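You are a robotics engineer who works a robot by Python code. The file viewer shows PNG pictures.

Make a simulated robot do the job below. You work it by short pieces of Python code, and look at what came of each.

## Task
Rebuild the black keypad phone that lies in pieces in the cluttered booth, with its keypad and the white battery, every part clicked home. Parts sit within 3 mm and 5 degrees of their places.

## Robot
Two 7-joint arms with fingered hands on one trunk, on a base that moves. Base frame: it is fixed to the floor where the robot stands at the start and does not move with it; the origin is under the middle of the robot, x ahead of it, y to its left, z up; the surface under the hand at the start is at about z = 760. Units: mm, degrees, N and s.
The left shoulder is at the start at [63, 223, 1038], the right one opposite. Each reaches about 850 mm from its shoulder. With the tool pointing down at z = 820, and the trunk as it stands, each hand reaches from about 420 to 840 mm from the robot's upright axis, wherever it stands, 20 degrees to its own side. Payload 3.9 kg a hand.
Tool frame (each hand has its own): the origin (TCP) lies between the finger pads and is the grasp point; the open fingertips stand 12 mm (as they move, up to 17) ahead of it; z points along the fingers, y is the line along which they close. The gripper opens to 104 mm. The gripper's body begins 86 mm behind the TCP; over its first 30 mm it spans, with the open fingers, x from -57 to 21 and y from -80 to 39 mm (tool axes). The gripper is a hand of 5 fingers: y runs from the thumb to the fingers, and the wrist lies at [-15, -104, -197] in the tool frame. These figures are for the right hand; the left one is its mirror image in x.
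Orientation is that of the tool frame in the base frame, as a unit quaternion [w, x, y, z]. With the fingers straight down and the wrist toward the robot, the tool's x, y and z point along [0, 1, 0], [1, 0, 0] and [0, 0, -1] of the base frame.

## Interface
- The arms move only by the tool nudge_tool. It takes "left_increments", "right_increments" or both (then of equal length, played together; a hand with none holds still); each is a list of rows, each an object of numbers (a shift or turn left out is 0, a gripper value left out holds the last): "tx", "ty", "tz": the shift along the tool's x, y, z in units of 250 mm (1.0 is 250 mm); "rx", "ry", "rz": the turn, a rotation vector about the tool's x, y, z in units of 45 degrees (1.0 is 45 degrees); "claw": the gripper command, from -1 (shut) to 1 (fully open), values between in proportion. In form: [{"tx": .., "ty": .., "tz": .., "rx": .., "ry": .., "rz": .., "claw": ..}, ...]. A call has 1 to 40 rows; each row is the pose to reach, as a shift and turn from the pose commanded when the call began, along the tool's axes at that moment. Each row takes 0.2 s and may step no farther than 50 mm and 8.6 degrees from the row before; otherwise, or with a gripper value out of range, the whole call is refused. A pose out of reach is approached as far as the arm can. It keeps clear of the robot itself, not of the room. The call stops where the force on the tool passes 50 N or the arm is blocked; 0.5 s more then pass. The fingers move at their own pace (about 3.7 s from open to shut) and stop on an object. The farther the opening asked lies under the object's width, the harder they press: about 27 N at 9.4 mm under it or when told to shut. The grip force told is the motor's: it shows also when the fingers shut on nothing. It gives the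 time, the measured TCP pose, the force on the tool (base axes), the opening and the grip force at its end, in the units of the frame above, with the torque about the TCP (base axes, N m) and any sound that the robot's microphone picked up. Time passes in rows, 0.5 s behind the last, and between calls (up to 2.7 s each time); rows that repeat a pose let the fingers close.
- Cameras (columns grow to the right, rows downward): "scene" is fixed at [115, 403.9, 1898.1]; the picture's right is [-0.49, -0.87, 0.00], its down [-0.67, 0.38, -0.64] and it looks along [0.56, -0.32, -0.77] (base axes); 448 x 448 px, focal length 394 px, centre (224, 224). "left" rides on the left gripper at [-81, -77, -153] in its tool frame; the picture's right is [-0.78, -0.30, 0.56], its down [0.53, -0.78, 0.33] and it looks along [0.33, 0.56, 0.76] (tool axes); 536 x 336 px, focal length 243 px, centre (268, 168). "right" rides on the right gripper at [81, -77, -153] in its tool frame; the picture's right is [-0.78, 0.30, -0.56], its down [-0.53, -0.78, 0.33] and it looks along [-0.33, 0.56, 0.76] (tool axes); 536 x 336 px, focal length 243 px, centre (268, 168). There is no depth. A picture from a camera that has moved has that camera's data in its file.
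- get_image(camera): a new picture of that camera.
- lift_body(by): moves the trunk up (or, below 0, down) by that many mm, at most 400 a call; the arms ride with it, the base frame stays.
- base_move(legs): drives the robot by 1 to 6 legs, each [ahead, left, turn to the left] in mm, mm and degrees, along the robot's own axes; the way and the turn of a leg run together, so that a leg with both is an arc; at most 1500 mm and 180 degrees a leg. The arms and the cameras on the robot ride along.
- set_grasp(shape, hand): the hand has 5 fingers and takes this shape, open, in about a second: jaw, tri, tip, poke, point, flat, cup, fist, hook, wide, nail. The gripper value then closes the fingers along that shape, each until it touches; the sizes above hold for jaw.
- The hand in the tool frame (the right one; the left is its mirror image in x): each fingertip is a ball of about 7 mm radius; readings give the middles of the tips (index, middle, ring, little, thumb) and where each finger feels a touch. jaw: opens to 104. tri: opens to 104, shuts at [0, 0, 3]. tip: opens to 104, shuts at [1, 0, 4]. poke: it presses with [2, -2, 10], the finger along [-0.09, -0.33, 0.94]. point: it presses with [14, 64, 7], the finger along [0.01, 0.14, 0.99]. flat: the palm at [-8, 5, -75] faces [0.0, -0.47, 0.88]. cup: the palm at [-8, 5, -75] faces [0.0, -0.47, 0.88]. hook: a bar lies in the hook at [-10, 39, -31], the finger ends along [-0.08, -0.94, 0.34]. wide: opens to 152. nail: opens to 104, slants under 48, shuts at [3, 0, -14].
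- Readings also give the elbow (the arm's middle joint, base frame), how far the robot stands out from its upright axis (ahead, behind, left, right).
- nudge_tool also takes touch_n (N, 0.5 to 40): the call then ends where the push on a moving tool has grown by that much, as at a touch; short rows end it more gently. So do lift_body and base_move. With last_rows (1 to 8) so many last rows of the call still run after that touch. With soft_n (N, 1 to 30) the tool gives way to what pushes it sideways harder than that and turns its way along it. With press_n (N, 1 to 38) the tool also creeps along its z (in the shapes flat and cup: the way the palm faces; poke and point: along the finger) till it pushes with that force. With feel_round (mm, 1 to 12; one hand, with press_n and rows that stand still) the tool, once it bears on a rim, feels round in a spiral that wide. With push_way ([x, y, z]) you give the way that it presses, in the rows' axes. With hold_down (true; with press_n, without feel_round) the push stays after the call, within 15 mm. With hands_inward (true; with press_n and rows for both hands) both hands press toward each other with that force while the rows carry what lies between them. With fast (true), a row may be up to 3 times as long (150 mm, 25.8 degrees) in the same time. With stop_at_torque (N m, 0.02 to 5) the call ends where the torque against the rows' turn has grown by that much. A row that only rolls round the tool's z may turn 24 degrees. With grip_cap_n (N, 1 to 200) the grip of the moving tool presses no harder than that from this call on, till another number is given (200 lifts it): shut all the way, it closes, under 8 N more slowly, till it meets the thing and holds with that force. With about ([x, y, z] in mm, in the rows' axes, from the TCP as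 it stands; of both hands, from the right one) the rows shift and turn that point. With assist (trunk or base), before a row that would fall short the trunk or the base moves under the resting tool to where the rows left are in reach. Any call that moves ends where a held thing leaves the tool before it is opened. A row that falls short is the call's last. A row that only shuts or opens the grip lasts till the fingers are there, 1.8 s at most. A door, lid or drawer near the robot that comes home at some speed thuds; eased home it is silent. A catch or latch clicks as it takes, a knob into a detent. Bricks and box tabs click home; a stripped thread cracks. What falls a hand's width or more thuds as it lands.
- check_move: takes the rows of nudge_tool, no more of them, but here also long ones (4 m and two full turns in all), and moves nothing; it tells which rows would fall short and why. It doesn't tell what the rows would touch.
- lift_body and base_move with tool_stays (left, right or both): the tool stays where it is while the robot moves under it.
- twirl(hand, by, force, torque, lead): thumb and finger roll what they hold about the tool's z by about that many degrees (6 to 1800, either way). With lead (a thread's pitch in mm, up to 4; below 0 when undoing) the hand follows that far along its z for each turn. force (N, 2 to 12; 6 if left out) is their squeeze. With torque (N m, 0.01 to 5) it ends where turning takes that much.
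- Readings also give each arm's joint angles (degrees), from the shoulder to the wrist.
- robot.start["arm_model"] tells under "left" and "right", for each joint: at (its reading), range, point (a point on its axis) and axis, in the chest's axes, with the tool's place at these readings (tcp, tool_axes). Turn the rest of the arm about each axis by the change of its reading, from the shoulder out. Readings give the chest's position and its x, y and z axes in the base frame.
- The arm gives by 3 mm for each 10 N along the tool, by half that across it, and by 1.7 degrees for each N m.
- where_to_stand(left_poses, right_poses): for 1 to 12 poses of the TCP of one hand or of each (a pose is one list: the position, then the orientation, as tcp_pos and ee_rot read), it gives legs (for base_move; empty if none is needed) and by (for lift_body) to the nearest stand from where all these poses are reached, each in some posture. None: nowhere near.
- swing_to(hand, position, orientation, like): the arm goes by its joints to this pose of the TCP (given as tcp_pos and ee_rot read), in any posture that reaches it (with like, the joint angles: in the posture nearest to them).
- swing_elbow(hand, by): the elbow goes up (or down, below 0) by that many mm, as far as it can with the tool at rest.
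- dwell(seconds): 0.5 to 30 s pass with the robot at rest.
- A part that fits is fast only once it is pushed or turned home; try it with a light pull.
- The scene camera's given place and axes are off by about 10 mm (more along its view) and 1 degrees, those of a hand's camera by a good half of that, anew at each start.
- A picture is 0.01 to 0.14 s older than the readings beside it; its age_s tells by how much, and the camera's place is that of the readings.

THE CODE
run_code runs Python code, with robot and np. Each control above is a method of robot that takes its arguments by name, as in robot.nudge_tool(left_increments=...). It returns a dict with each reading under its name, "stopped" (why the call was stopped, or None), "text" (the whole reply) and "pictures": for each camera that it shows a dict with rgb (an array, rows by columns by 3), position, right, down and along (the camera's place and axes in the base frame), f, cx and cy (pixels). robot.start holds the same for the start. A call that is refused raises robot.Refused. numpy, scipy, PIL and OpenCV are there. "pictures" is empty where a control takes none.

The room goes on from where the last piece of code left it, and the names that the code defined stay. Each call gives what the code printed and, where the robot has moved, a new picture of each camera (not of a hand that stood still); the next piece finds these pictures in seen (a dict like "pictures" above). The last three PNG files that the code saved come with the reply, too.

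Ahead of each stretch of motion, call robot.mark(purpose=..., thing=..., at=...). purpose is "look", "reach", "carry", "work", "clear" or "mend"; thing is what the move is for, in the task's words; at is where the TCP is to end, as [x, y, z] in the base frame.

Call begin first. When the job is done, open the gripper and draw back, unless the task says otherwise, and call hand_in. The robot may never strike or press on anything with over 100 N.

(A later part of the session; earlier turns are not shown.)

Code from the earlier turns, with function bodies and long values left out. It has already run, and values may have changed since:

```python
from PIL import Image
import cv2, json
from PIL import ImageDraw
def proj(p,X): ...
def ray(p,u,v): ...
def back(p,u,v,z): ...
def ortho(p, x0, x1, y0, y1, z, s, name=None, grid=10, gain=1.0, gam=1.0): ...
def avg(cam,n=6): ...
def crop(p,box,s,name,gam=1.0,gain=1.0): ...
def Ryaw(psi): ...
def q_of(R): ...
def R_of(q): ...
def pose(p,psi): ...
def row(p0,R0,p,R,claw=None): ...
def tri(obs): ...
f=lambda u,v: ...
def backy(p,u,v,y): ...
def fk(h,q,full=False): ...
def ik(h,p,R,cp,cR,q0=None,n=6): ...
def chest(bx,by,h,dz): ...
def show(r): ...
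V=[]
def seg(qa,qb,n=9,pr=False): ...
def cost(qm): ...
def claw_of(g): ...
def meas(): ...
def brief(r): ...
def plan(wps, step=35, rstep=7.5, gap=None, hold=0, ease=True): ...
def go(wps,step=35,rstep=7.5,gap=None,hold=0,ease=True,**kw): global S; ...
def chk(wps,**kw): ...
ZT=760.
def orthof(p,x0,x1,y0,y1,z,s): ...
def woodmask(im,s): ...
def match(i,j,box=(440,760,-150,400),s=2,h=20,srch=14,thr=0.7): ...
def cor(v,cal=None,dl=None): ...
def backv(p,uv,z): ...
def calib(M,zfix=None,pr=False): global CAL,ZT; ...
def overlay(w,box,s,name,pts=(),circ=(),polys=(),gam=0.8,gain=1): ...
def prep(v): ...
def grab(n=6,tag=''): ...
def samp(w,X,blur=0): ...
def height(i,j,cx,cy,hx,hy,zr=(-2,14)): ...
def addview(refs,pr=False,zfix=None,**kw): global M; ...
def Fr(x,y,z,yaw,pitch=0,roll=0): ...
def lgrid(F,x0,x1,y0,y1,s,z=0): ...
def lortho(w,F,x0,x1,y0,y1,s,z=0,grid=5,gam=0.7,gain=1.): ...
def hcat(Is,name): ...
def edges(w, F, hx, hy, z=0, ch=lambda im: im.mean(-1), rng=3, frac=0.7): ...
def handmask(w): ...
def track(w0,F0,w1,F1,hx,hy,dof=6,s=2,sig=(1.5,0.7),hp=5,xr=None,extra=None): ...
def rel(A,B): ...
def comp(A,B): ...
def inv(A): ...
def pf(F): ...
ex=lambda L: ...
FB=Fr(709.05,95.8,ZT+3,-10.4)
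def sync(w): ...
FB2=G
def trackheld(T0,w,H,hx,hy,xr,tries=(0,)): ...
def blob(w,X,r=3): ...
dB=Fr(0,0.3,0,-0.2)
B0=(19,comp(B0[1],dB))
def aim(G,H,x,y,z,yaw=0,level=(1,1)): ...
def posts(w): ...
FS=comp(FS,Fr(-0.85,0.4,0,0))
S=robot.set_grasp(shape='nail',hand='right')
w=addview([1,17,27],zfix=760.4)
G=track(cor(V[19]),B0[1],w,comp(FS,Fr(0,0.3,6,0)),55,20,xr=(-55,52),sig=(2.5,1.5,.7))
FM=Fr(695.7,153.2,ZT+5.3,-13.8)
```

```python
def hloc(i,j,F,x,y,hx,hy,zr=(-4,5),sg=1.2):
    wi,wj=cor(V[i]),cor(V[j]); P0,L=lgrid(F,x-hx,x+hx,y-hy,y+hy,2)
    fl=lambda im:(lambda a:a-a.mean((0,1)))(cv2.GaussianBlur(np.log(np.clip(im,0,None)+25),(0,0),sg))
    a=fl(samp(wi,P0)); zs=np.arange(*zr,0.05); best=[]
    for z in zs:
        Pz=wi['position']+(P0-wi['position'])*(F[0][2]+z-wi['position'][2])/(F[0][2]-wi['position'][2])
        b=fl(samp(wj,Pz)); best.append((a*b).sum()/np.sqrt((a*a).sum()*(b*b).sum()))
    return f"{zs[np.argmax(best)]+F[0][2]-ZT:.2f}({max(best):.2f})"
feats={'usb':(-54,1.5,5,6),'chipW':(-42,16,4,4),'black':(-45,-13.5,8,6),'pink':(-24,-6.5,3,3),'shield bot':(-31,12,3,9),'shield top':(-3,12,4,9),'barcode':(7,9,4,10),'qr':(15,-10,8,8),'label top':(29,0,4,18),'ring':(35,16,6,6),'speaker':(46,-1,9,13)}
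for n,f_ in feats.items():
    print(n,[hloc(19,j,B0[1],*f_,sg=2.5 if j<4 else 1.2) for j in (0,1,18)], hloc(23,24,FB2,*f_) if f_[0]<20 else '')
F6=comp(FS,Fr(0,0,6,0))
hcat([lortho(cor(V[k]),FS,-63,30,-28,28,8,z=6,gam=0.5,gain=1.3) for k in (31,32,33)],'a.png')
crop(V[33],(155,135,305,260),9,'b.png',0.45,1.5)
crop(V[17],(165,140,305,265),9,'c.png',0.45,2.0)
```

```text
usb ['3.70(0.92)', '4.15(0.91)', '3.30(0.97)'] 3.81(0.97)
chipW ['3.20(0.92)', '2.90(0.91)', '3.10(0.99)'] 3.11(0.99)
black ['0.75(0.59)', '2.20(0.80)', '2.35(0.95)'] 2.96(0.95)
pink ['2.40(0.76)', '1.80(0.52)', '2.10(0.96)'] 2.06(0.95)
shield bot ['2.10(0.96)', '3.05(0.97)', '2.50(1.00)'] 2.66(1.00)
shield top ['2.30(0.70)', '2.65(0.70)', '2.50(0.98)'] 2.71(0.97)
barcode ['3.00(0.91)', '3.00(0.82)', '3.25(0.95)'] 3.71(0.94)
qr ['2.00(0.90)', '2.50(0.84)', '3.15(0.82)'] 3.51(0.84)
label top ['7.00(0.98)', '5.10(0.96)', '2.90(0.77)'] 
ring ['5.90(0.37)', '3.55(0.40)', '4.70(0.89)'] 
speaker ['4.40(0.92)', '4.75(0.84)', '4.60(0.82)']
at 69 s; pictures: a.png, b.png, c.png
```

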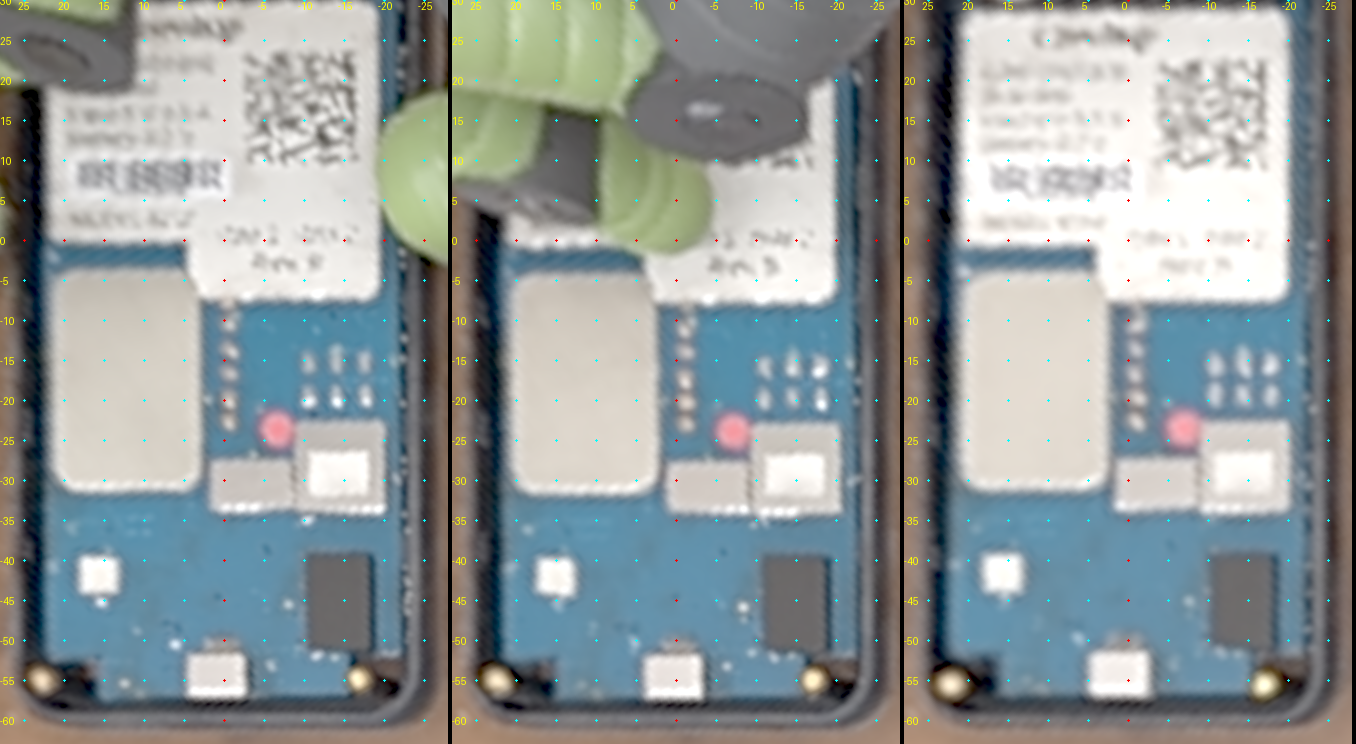

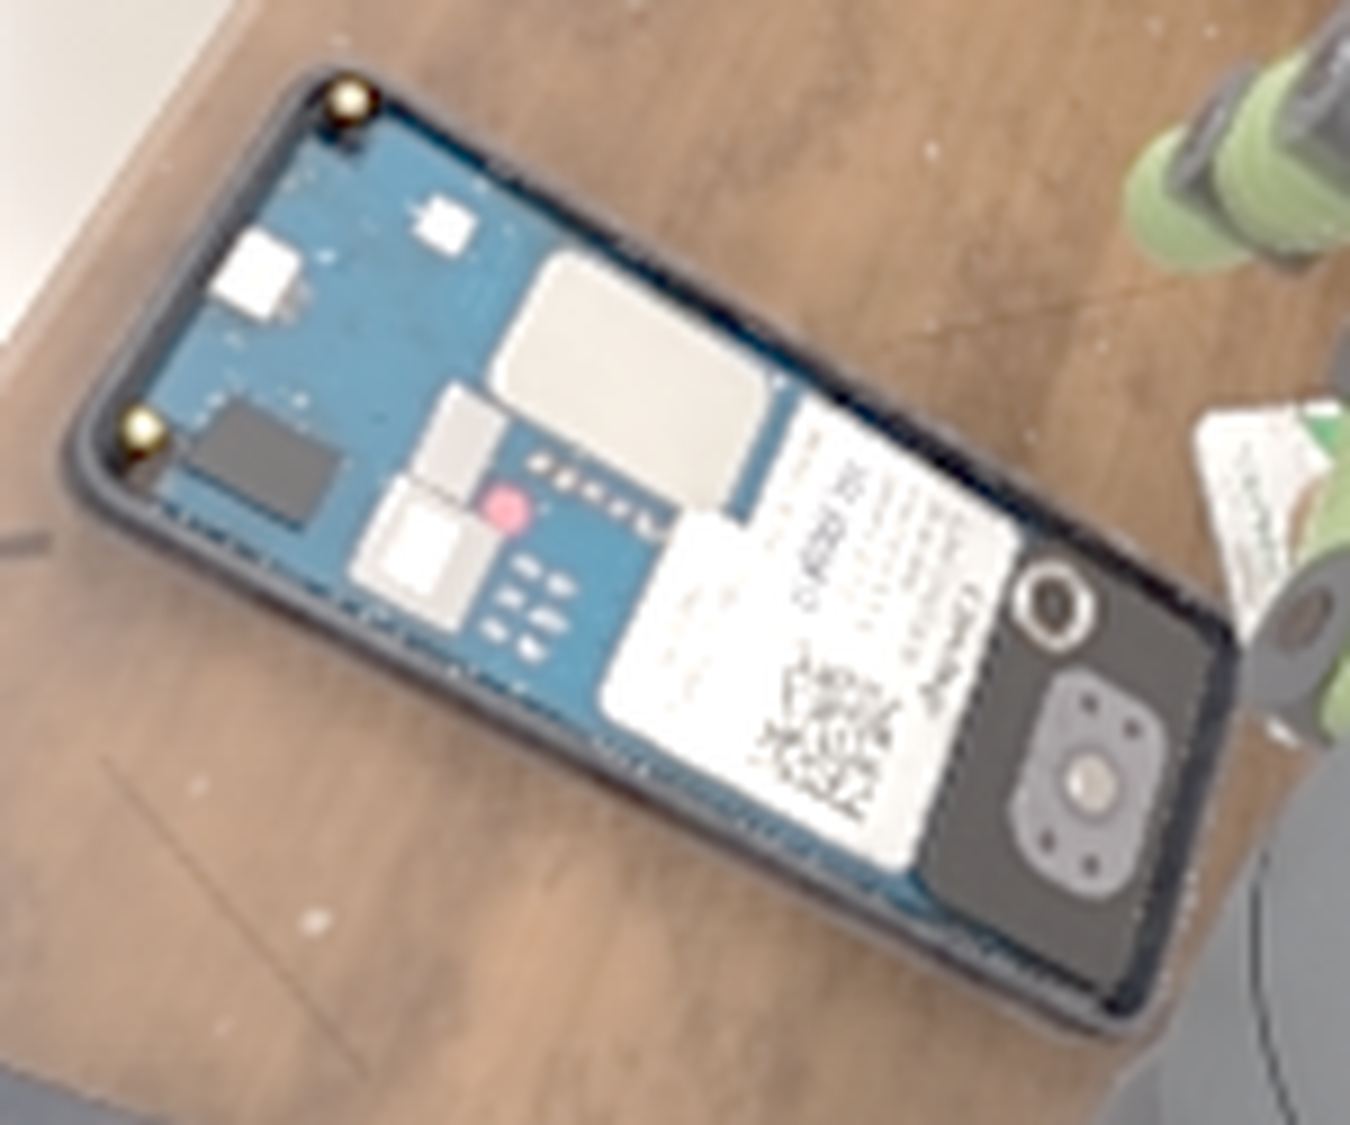

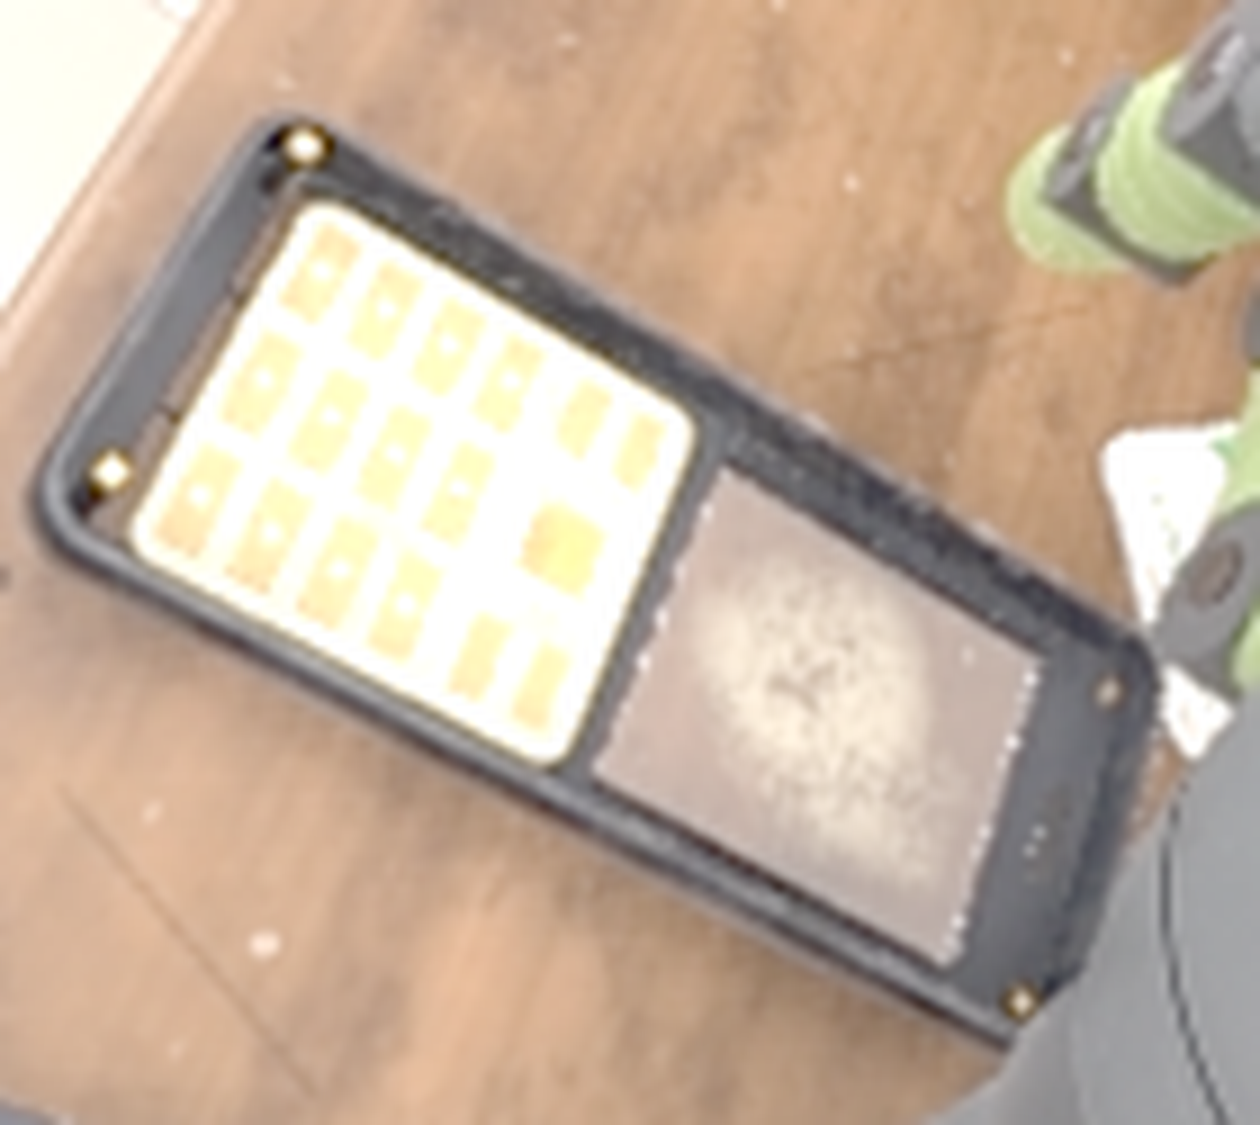

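```python
sync(w)
def pk(x,y,z):  # TCP for the poke finger over shell point (x,y)
    p_=FS[0]+FS[1]@[x+3.2,y-1.6,0]; p_[2]=z; return p_
robot.mark(purpose='mend',thing='main board',at=pk(-38,0,777).tolist())
S=robot.set_grasp(shape='poke',hand='right')
go([(pk(-38,0,792),85,25),(pk(-38,0,783),85,9)])
go([(pk(-38,0,779.5),85,4)],hold=6,press_n=20,push_way=[0,0,1],ease=False)
def boardz(wk,xs=((-45,10),(-22,11),(14,12),(42,12))):
    print('posts',posts(wk))
    for xc,h in xs:
        Gk=track(cor(V[19]),comp(B0[1],Fr(xc,0,0,0)),wk,comp(FS,Fr(xc,0,6,0)),h,19,dof=2); print(xc,rel(FS,Gk)[0]-[xc,0,6])
v=grab(8,tag='board pressed bottom'); w=addview([10,17,27],zfix=760.4)
crop(w,(190,130,340,290),7,'a.png',0.6,1.1)
```

```text
stopped: None | clock: 72.5 | tcp_pos: [480.6, 279.1, 785.2] | ee_rot: [0.0, 0.045, 0.999, 0.003] | ft_force: [-0.3, 0.6, -0.4] | moment: [0.0, 0.02, -0.01] | finger_gap: 0.2 | grip_force: 0.0 | fingertips: [[2.9, -1.3, 2.9], [-8.5, -4.5, -47.3], [-25.3, -7.2, -55.1], [-37.7, -9.0, -61.7], [6.0, -2.8, -40.3]] | joint angles: [68.7, 31.8, -59.9, 108.5, 71.3, -71.4, -6.5] | elbow: [405.8, -105.9, 893.3] | right joints allow a turn about the tool's z of: [160.0, -170.0]
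stopped: None | clock: 74.4 | tcp_pos: [481.3, 280.2, 777.2] | ee_rot: [0.002, 0.046, 0.999, 0.009] | ft_force: [-1.8, -0.6, 20.6] | mean force: [-0.49, 1.26, 18.2] | moment: [0.05, 0.12, 0.03] | finger_gap: 0.2 | grip_force: 0.1 | fingertips: [[2.6, -3.1, 1.6], [-8.5, -4.5, -47.3], [-25.3, -7.2, -55.1], [-37.7, -9.0, -61.7], [6.0, -2.8, -40.3]] | touch: [[5.2, 1.1, 10.1], -, -, -, -] | joint angles: [67.5, 31.8, -60.1, 108.1, 70.6, -69.9, -7.4] | elbow: [404.2, -107.3, 889.6] | right joints allow a turn about the tool's z of: [160.0, -170.0] | heard: snap
matches 55
cal [  0.35  -0.4   -0.44   0.93   0.18   6.18 760.42] sd [0.04 0.03 0.04 0.36 0.37 0.35 0.3 ] med px 0.04005004264633319 2930
view 34 tcp [480.48 280.55 777.5 ] cmd [480.12 278.91 777.2 ] dl [-0.04 -0.03  0.   -0.73 -0.16  0.07] psi 84.8440447057491
at 74 s; pictures: scene, right, a.png
```

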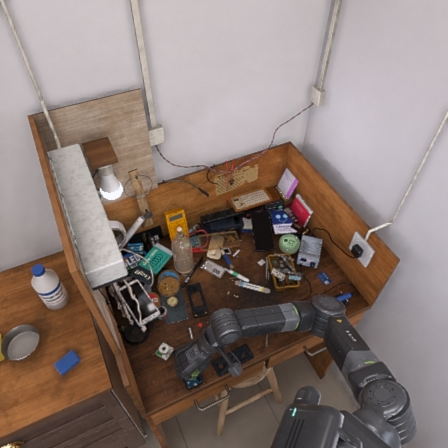

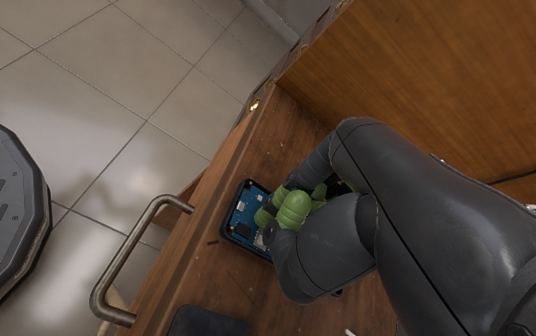

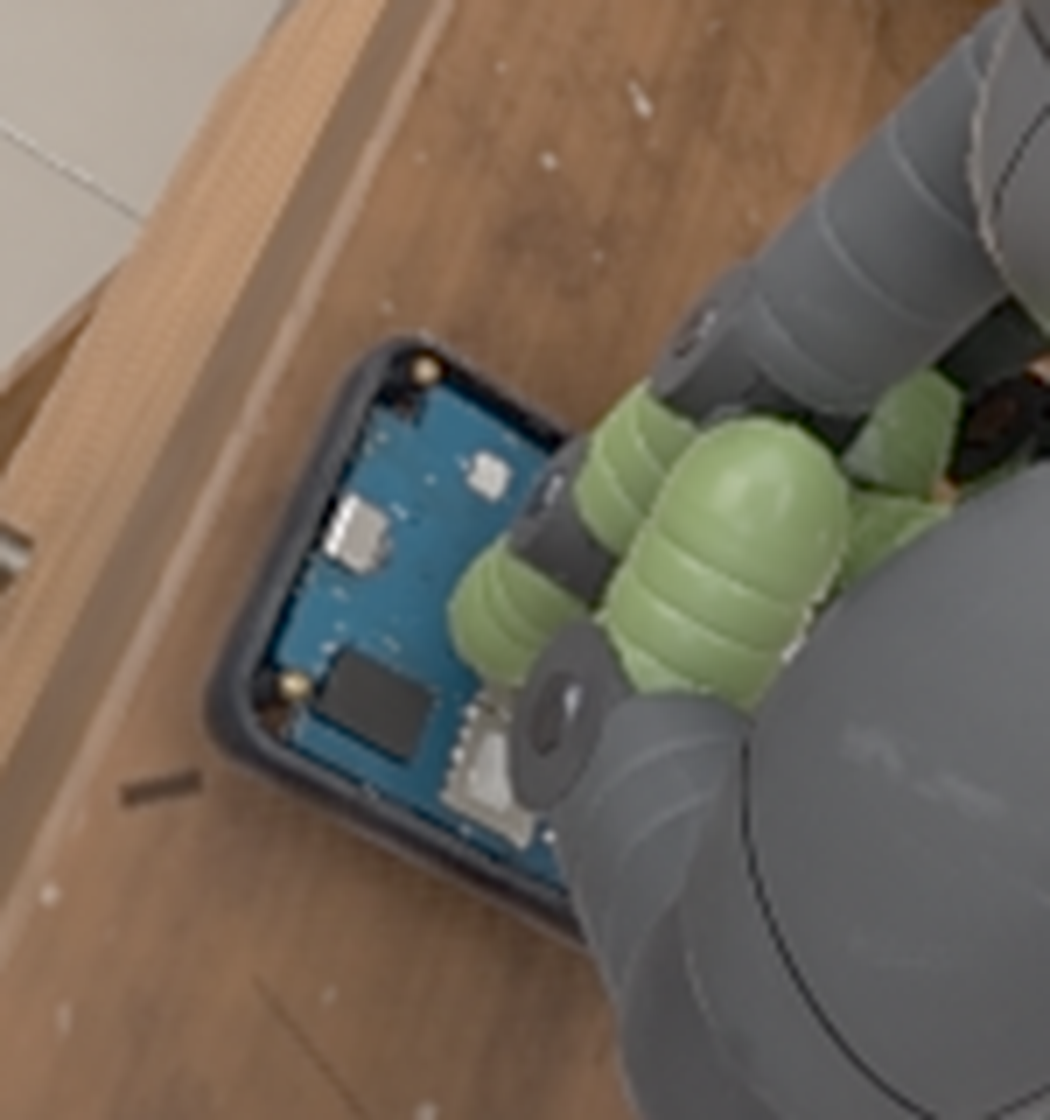

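```python
sync(w)
robot.mark(purpose='clear',thing='main board',at=pk(-38,0,783).tolist())
S=robot.nudge_tool(right_increments=[{'tz':-z/250} for z in (1.5,3,4.5,6,7.5,9,11,14)]); brief(S)
v=grab(8,tag='board eased'); w=addview([10,17,27],zfix=760.4)
for k in (34,35): boardz(cor(V[k]),((-50,6),))
for k in (32,33): boardz(cor(V[k]),((-50,6),))
```

```text
stopped: None | clock: 76.6 | tcp_pos: [479.8, 279.2, 782.0] | ee_rot: [0.003, 0.045, 0.999, 0.001] | ft_force: [0.2, 0.3, 0.4] | moment: [-0.02, 0.0, -0.01] | finger_gap: 0.2 | grip_force: 0.0 | fingertips: [[1.4, 4.9, 4.3], [-8.5, -4.5, -47.3], [-25.3, -7.2, -55.1], [-37.7, -9.0, -61.7], [6.0, -2.8, -40.3]] | joint angles: [68.3, 31.7, -60.1, 108.7, 70.5, -71.3, -6.5] | elbow: [408.7, -107.6, 894.1] | right joints allow a turn about the tool's z of: [160.0, -170.0] | heard: pop
matches 56
cal [  0.35  -0.4   -0.44   0.93   0.19   6.2  760.42] sd [0.04 0.03 0.04 0.36 0.37 0.35 0.3 ] med px 0.039982549041395476 2986
view 35 tcp [480.2  279.42 781.12] cmd [480.48 280.55 777.5 ] dl [ 0.03 -0.01  0.06  0.06  0.29 -0.4 ] psi 84.92975581180184
posts [[-55.73, 18.81], [-55.94, -19.32]]
ncc 0.825 -50 [ 0.35 -0.16 -0.  ]
posts [[-57.15, 17.42], [-55.32, -18.03]]
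ncc 0.812 -50 [ 2.34  7.15 -0.  ]
posts [[-55.81, 18.76], [-55.79, -19.19]]
ncc 0.843 -50 [ 0.4  -0.38 -0.  ]
posts [[-55.78, 18.88], [-55.88, -19.11]]
ncc 0.857 -50 [ 0.78  0.22 -0.  ]
at 77 s; pictures: scene, right
```

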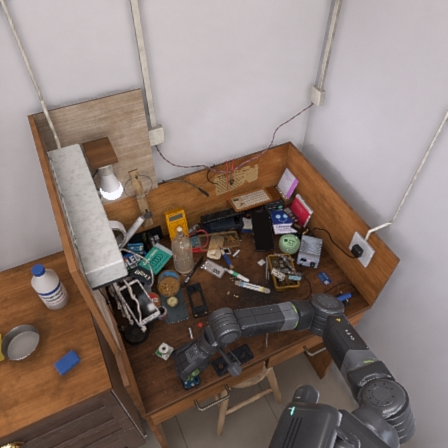

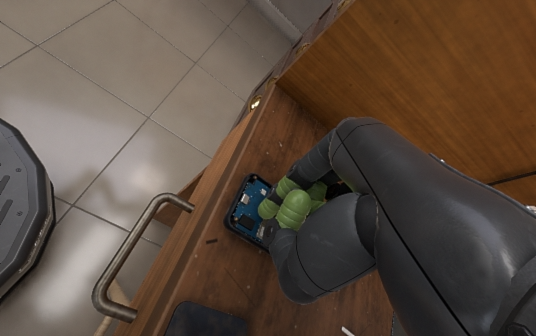

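```python
hcat([lortho(cor(V[k]),FS,-66,-20,-30,36,10,z=8.3,gam=0.5,gain=1.5) for k in (34,35)],'a.png')
print(S['text'][-400:], S.get('heard'))
```

```text
.1, 108.7, 70.5, -71.3, -6.5]
right_elbow: [408.7, -107.6, 894.1]
right joints allow a turn about the tool's z of: [160.0, -170.0]
trunk travel left (down, up): [-163.0, 228.0]
robot x, y, heading: [20.8, 197.1, 12.5]
stands out: [532.0, 428.0, 592.0, 454.0]
chest position: [44.9, 202.6, 1045.1]
chest axes: [[0.9589, 0.2137, -0.1864], [-0.2178, 0.976, -0.0013], [0.1817, 0.0418, 0.9825]]
heard: pop pop
at 77 s; pictures: a.png
```

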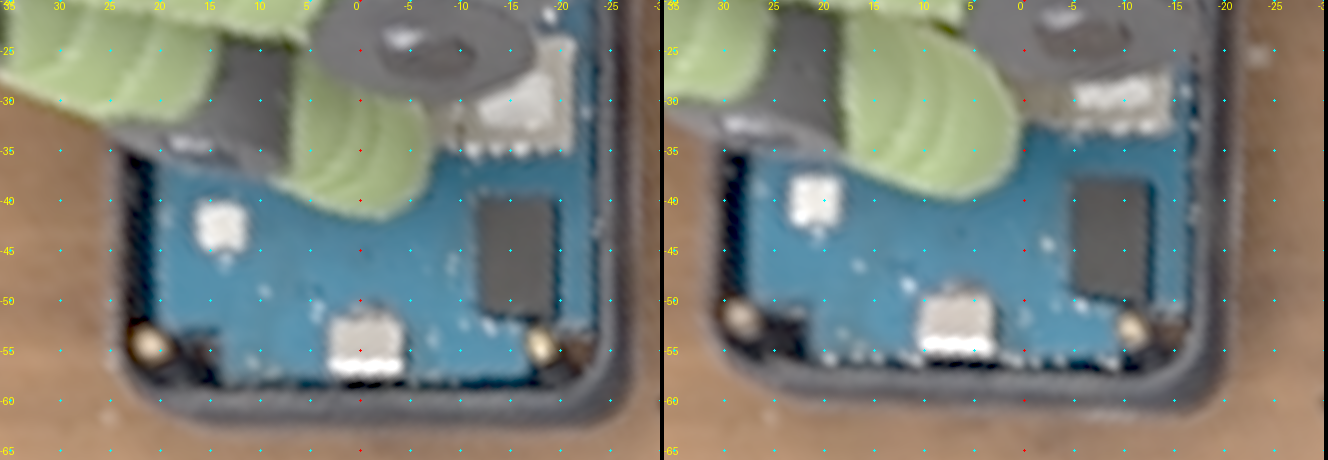

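```python
FS=comp(FS,Fr(2.1,5.9,0,-1.3)); print(posts(w))
sync(w)
robot.mark(purpose='mend',thing='main board',at=pk(42,0,800).tolist())
go([(w['tcp']+[2,0,12],85,12),(pk(42,0,802),85,30)])
v=grab(8,tag='over board top'); w=addview([1,17,33],zfix=760.4)
print(posts(w))
hcat([lortho(w,FS,-66,66,-31,31,7,z=z,gam=0.55,gain=1.2) for z in (6,8.3)],'a.png')
crop(w,(120,110,300,260),7,'b.png',0.45,1.5)
```

```text
[[-55.46, 19.02], [-55.92, -19.31]]
stopped: None | clock: 78.3 | tcp_pos: [563.0, 275.7, 800.4] | ee_rot: [0.0, 0.043, 0.999, 0.0] | ft_force: [-1.2, -0.1, -0.5] | moment: [0.0, 0.0, 0.01] | finger_gap: 0.2 | grip_force: 0.0 | fingertips: [[2.0, 1.0, 2.9], [-8.5, -4.5, -47.3], [-25.3, -7.2, -55.1], [-37.7, -9.0, -61.7], [6.0, -2.8, -40.3]] | joint angles: [73.9, 27.9, -57.2, 90.5, 78.2, -73.2, -20.5] | elbow: [426.6, -86.4, 913.9] | right joints allow a turn about the tool's z of: [190.0, -140.0]
matches 138
cal [  0.35  -0.4   -0.44   0.94   0.17   6.2  760.42] sd [0.04 0.03 0.04 0.36 0.36 0.35 0.3 ] med px 0.03999054322488746 3124
view 36 tcp [562.75 276.01 800.78] cmd [562.29 276.62 802.  ] dl [ 0.    0.   -0.07 -0.21  0.54  0.45] psi 84.99422164560654
[[-55.53, 18.95], [-55.96, -19.1]]
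at 78 s; pictures: scene, right, a.png, b.png
```

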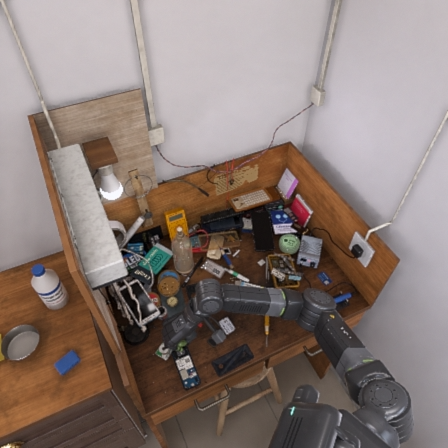

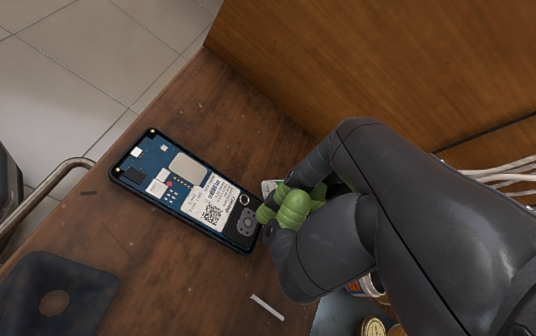

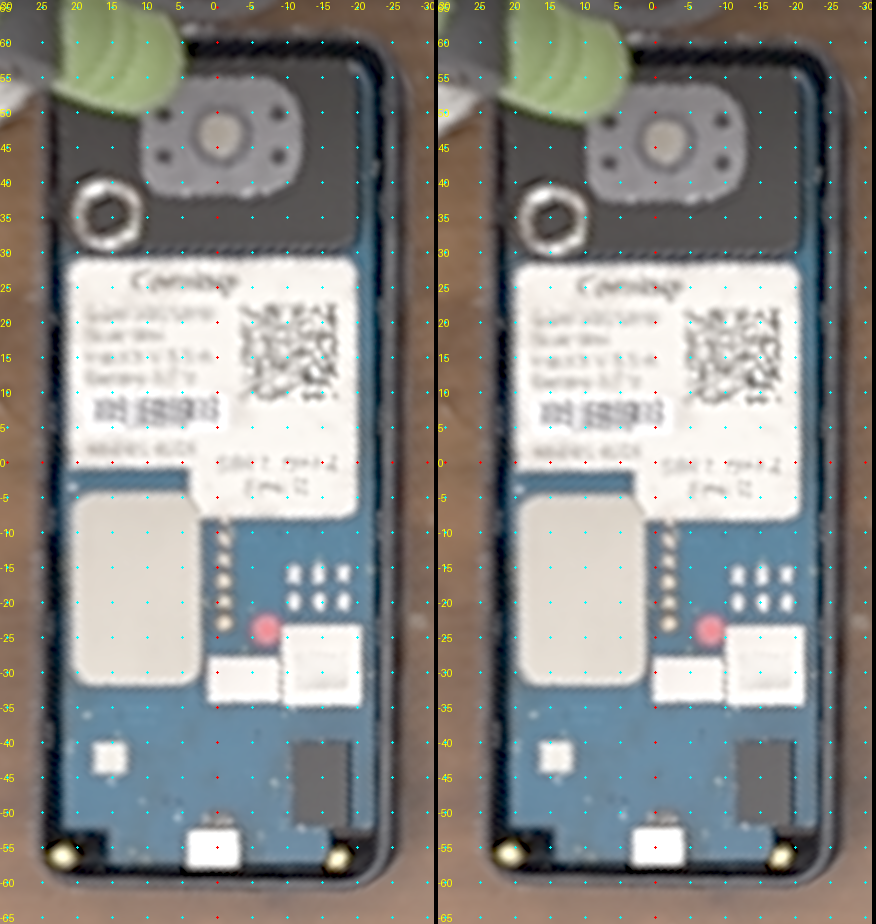

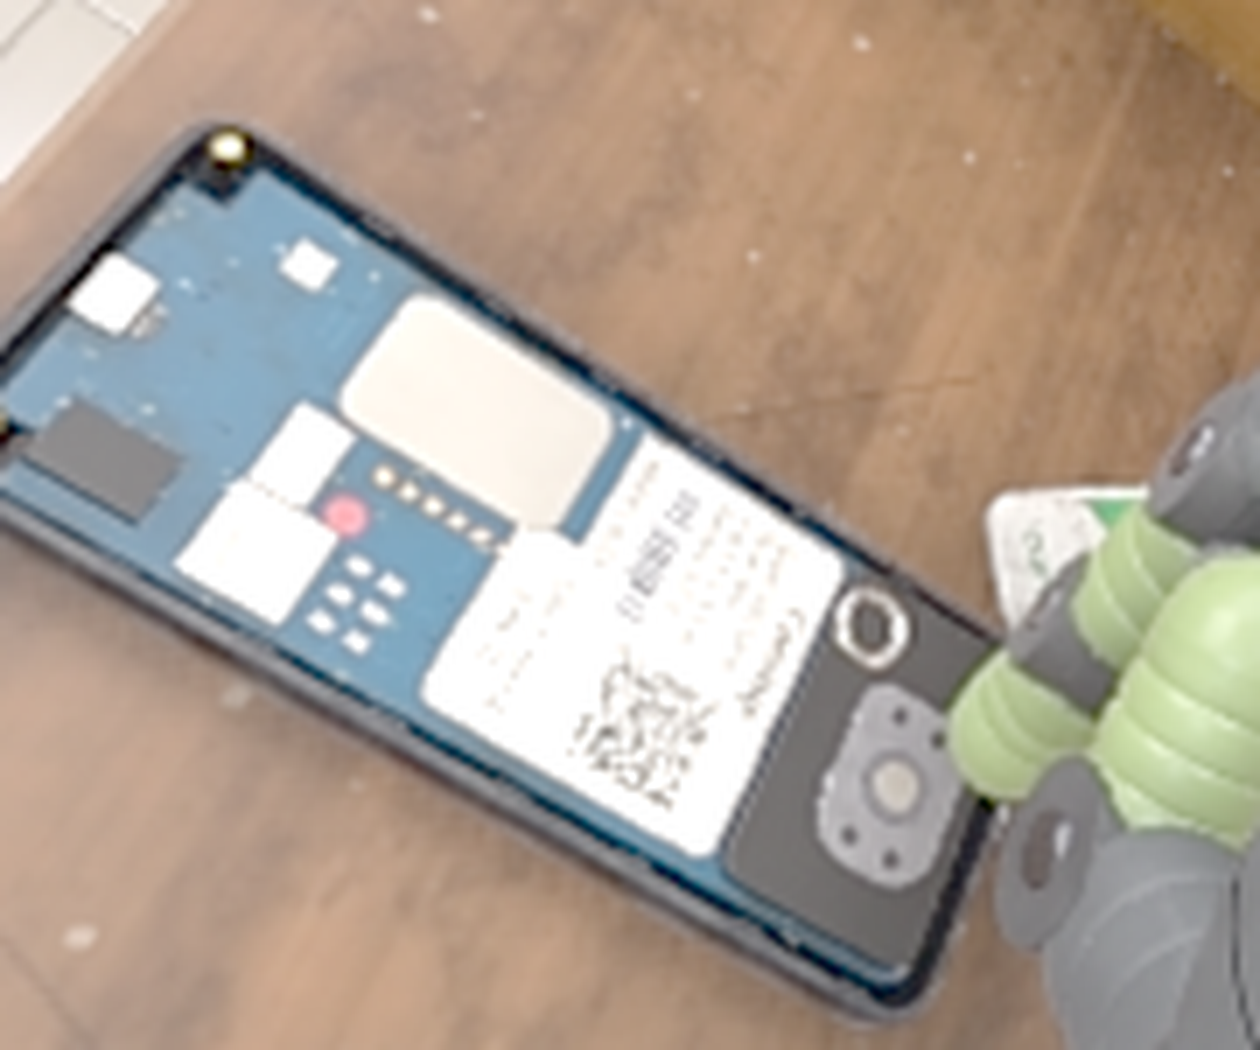

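```python
boardz(w)
G=track(cor(V[19]),B0[1],w,comp(FS,Fr(0,0,6,0)),55,20,xr=(-55,45),sig=(1.5,.7)); print('in shell',pf(rel(FS,G)))
G=track(cor(V[18]),comp(FB,dB),w,comp(FS,Fr(0,0,6,0)),55,20,xr=(-55,45),sig=(1.5,.7),extra=lambda L:(L[...,0]<12)|(L[...,1]>-5)); print('in shell',pf(rel(FS,G)))
FS33=comp(FS,inv(Fr(2.1,5.9,0,-1.3)))
G=track(cor(V[18]),comp(FB,dB),cor(V[33]),comp(FS33,Fr(0,0,6,0)),55,20,xr=(-55,45),sig=(1.5,.7),extra=lambda L:(L[...,0]<12)|(L[...,1]>-5)); print('33 in shell',pf(rel(FS33,G)))
rim=lambda L:(np.abs(L[...,1])>23.3)|(L[...,0]<-58.5)
Gs=track(cor(V[33]),comp(FS33,Fr(0,0,6,0)),w,comp(FS,Fr(0,0,6,0)),0,29,dof=3,xr=(-64,45),extra=rim); print('rim',pf(rel(FS,Gs)))
Gs=track(cor(V[33]),comp(FS33,Fr(0,0,6,0)),w,comp(FS,Fr(0,0,6,0)),0,19,dof=3,xr=(-55,45)); print('board',pf(rel(FS,Gs)))
Gs=track(cor(V[33]),comp(FS33,Fr(0,0,6,0)),w,comp(FS,Fr(0,0,6,0)),0,19,dof=6,xr=(-55,45)); print('board',pf(rel(FS,Gs)))
# cross profiles
import matplotlib; matplotlib.use('Agg')
```

```text
posts [[-55.53, 18.95], [-55.96, -19.1]]
ncc 0.815 -45 [-0.38 -0.14 -0.  ]
ncc 0.985 -22 [-0.14  0.04 -0.  ]
ncc 0.957 14 [ 0.19  0.2  -0.  ]
ncc 0.973 42 [ 0.16  0.24 -0.  ]
ncc 0.961 in shell [-0.13 -0.34  7.08] ypr [ 0.16 -0.2  -0.54]
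ncc 0.935 in shell [-0.05 -0.03  6.32] ypr [0.39 0.26 0.4 ]
ncc 0.974 33 in shell [0.35 0.08 5.72] ypr [0.28 1.5  0.13]
ncc 0.966 rim [-0.63 -0.58  6.  ] ypr [-0.63  0.    0.  ]
ncc 0.943 board [-0.08  0.18  6.  ] ypr [0.52 0.   0.  ]
ncc 0.971 board [-0.63 -0.68  8.  ] ypr [ 0.04 -1.26 -1.  ]
Traceback (most recent call last):
  File "code61", line 12, in <module>
    import matplotlib; matplotlib.use('Agg')
    ^^^^^^^^^^^^^^^^^
ModuleNotFoundError: No module named 'matplotlib'
at 78 s; pictures: none, as the robot has not moved
```

```python
FS0=Fr(515.7,276.5,ZT,-4.5); FS17=comp(FS0,Fr(0,0.5,0,-0.5))
def prof(k,F,x0,x1,z=1.5,y0=-30,y1=36):
    wk=cor(V[k]); Pw,L=lgrid(F,x0,x1,y0,y1,8,z); g=samp(wk,Pw).mean(0); c_=rel(F,(wk['position'],np.eye(3)))[0]
    return L[0,:,1],g,c_
def plot(items,name,ymax=90):
    Hh=190; I=Image.new('RGB',(1340,Hh*len(items)),'white'); D=ImageDraw.Draw(I)
    for n,(lab,(y,g,c_)) in enumerate(items):
        for t in range(-30,37,1):
            u=(36-t)*20+10; D.line([(u,n*Hh+12),(u,n*Hh+Hh-5)],fill=(200,200,200) if t%5==0 else (240,240,240))
            if t%5==0: D.text((u-6,n*Hh),str(t),fill='black')
        for ch,col in enumerate(('red','green','blue')):
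            D.line([((36-a)*20+10,n*Hh+Hh-5-min(b,ymax)/ymax*(Hh-20)) for a,b in zip(y,g[:,ch])],fill=col)
        D.text((500,n*Hh+Hh-20),lab+f' tanL {(22-c_[1])/(c_[2]-1.5):.2f} tanR {(-22-c_[1])/(c_[2]-1.5):.2f}',fill='black')
    I.save(name)
plot([('1 top',prof(1,FS0,5,44)),('3 top',prof(3,FS0,5,44)),('4 top',prof(4,FS0,5,44)),('17 top',prof(17,FS17,5,44)),('33 top',prof(33,FS33,3,27)),('36 top',prof(36,FS,3,27))],'a.png')
plot([('1 key',prof(1,FS0,-50,-8)),('3 key',prof(3,FS0,-50,-8)),('7 key',prof(7,FS0,-50,-8)),('10 key',prof(10,FS0,-50,-44)),('17 key',prof(17,FS17,-48,-8)),('12 key',prof(12,FS0,-48,-35))],'b.png')
crop(V[7],(262,0,372,100),12,'c.png',0.45,2.2)
```

```text
at 78 s; pictures: a.png, b.png, c.png
```

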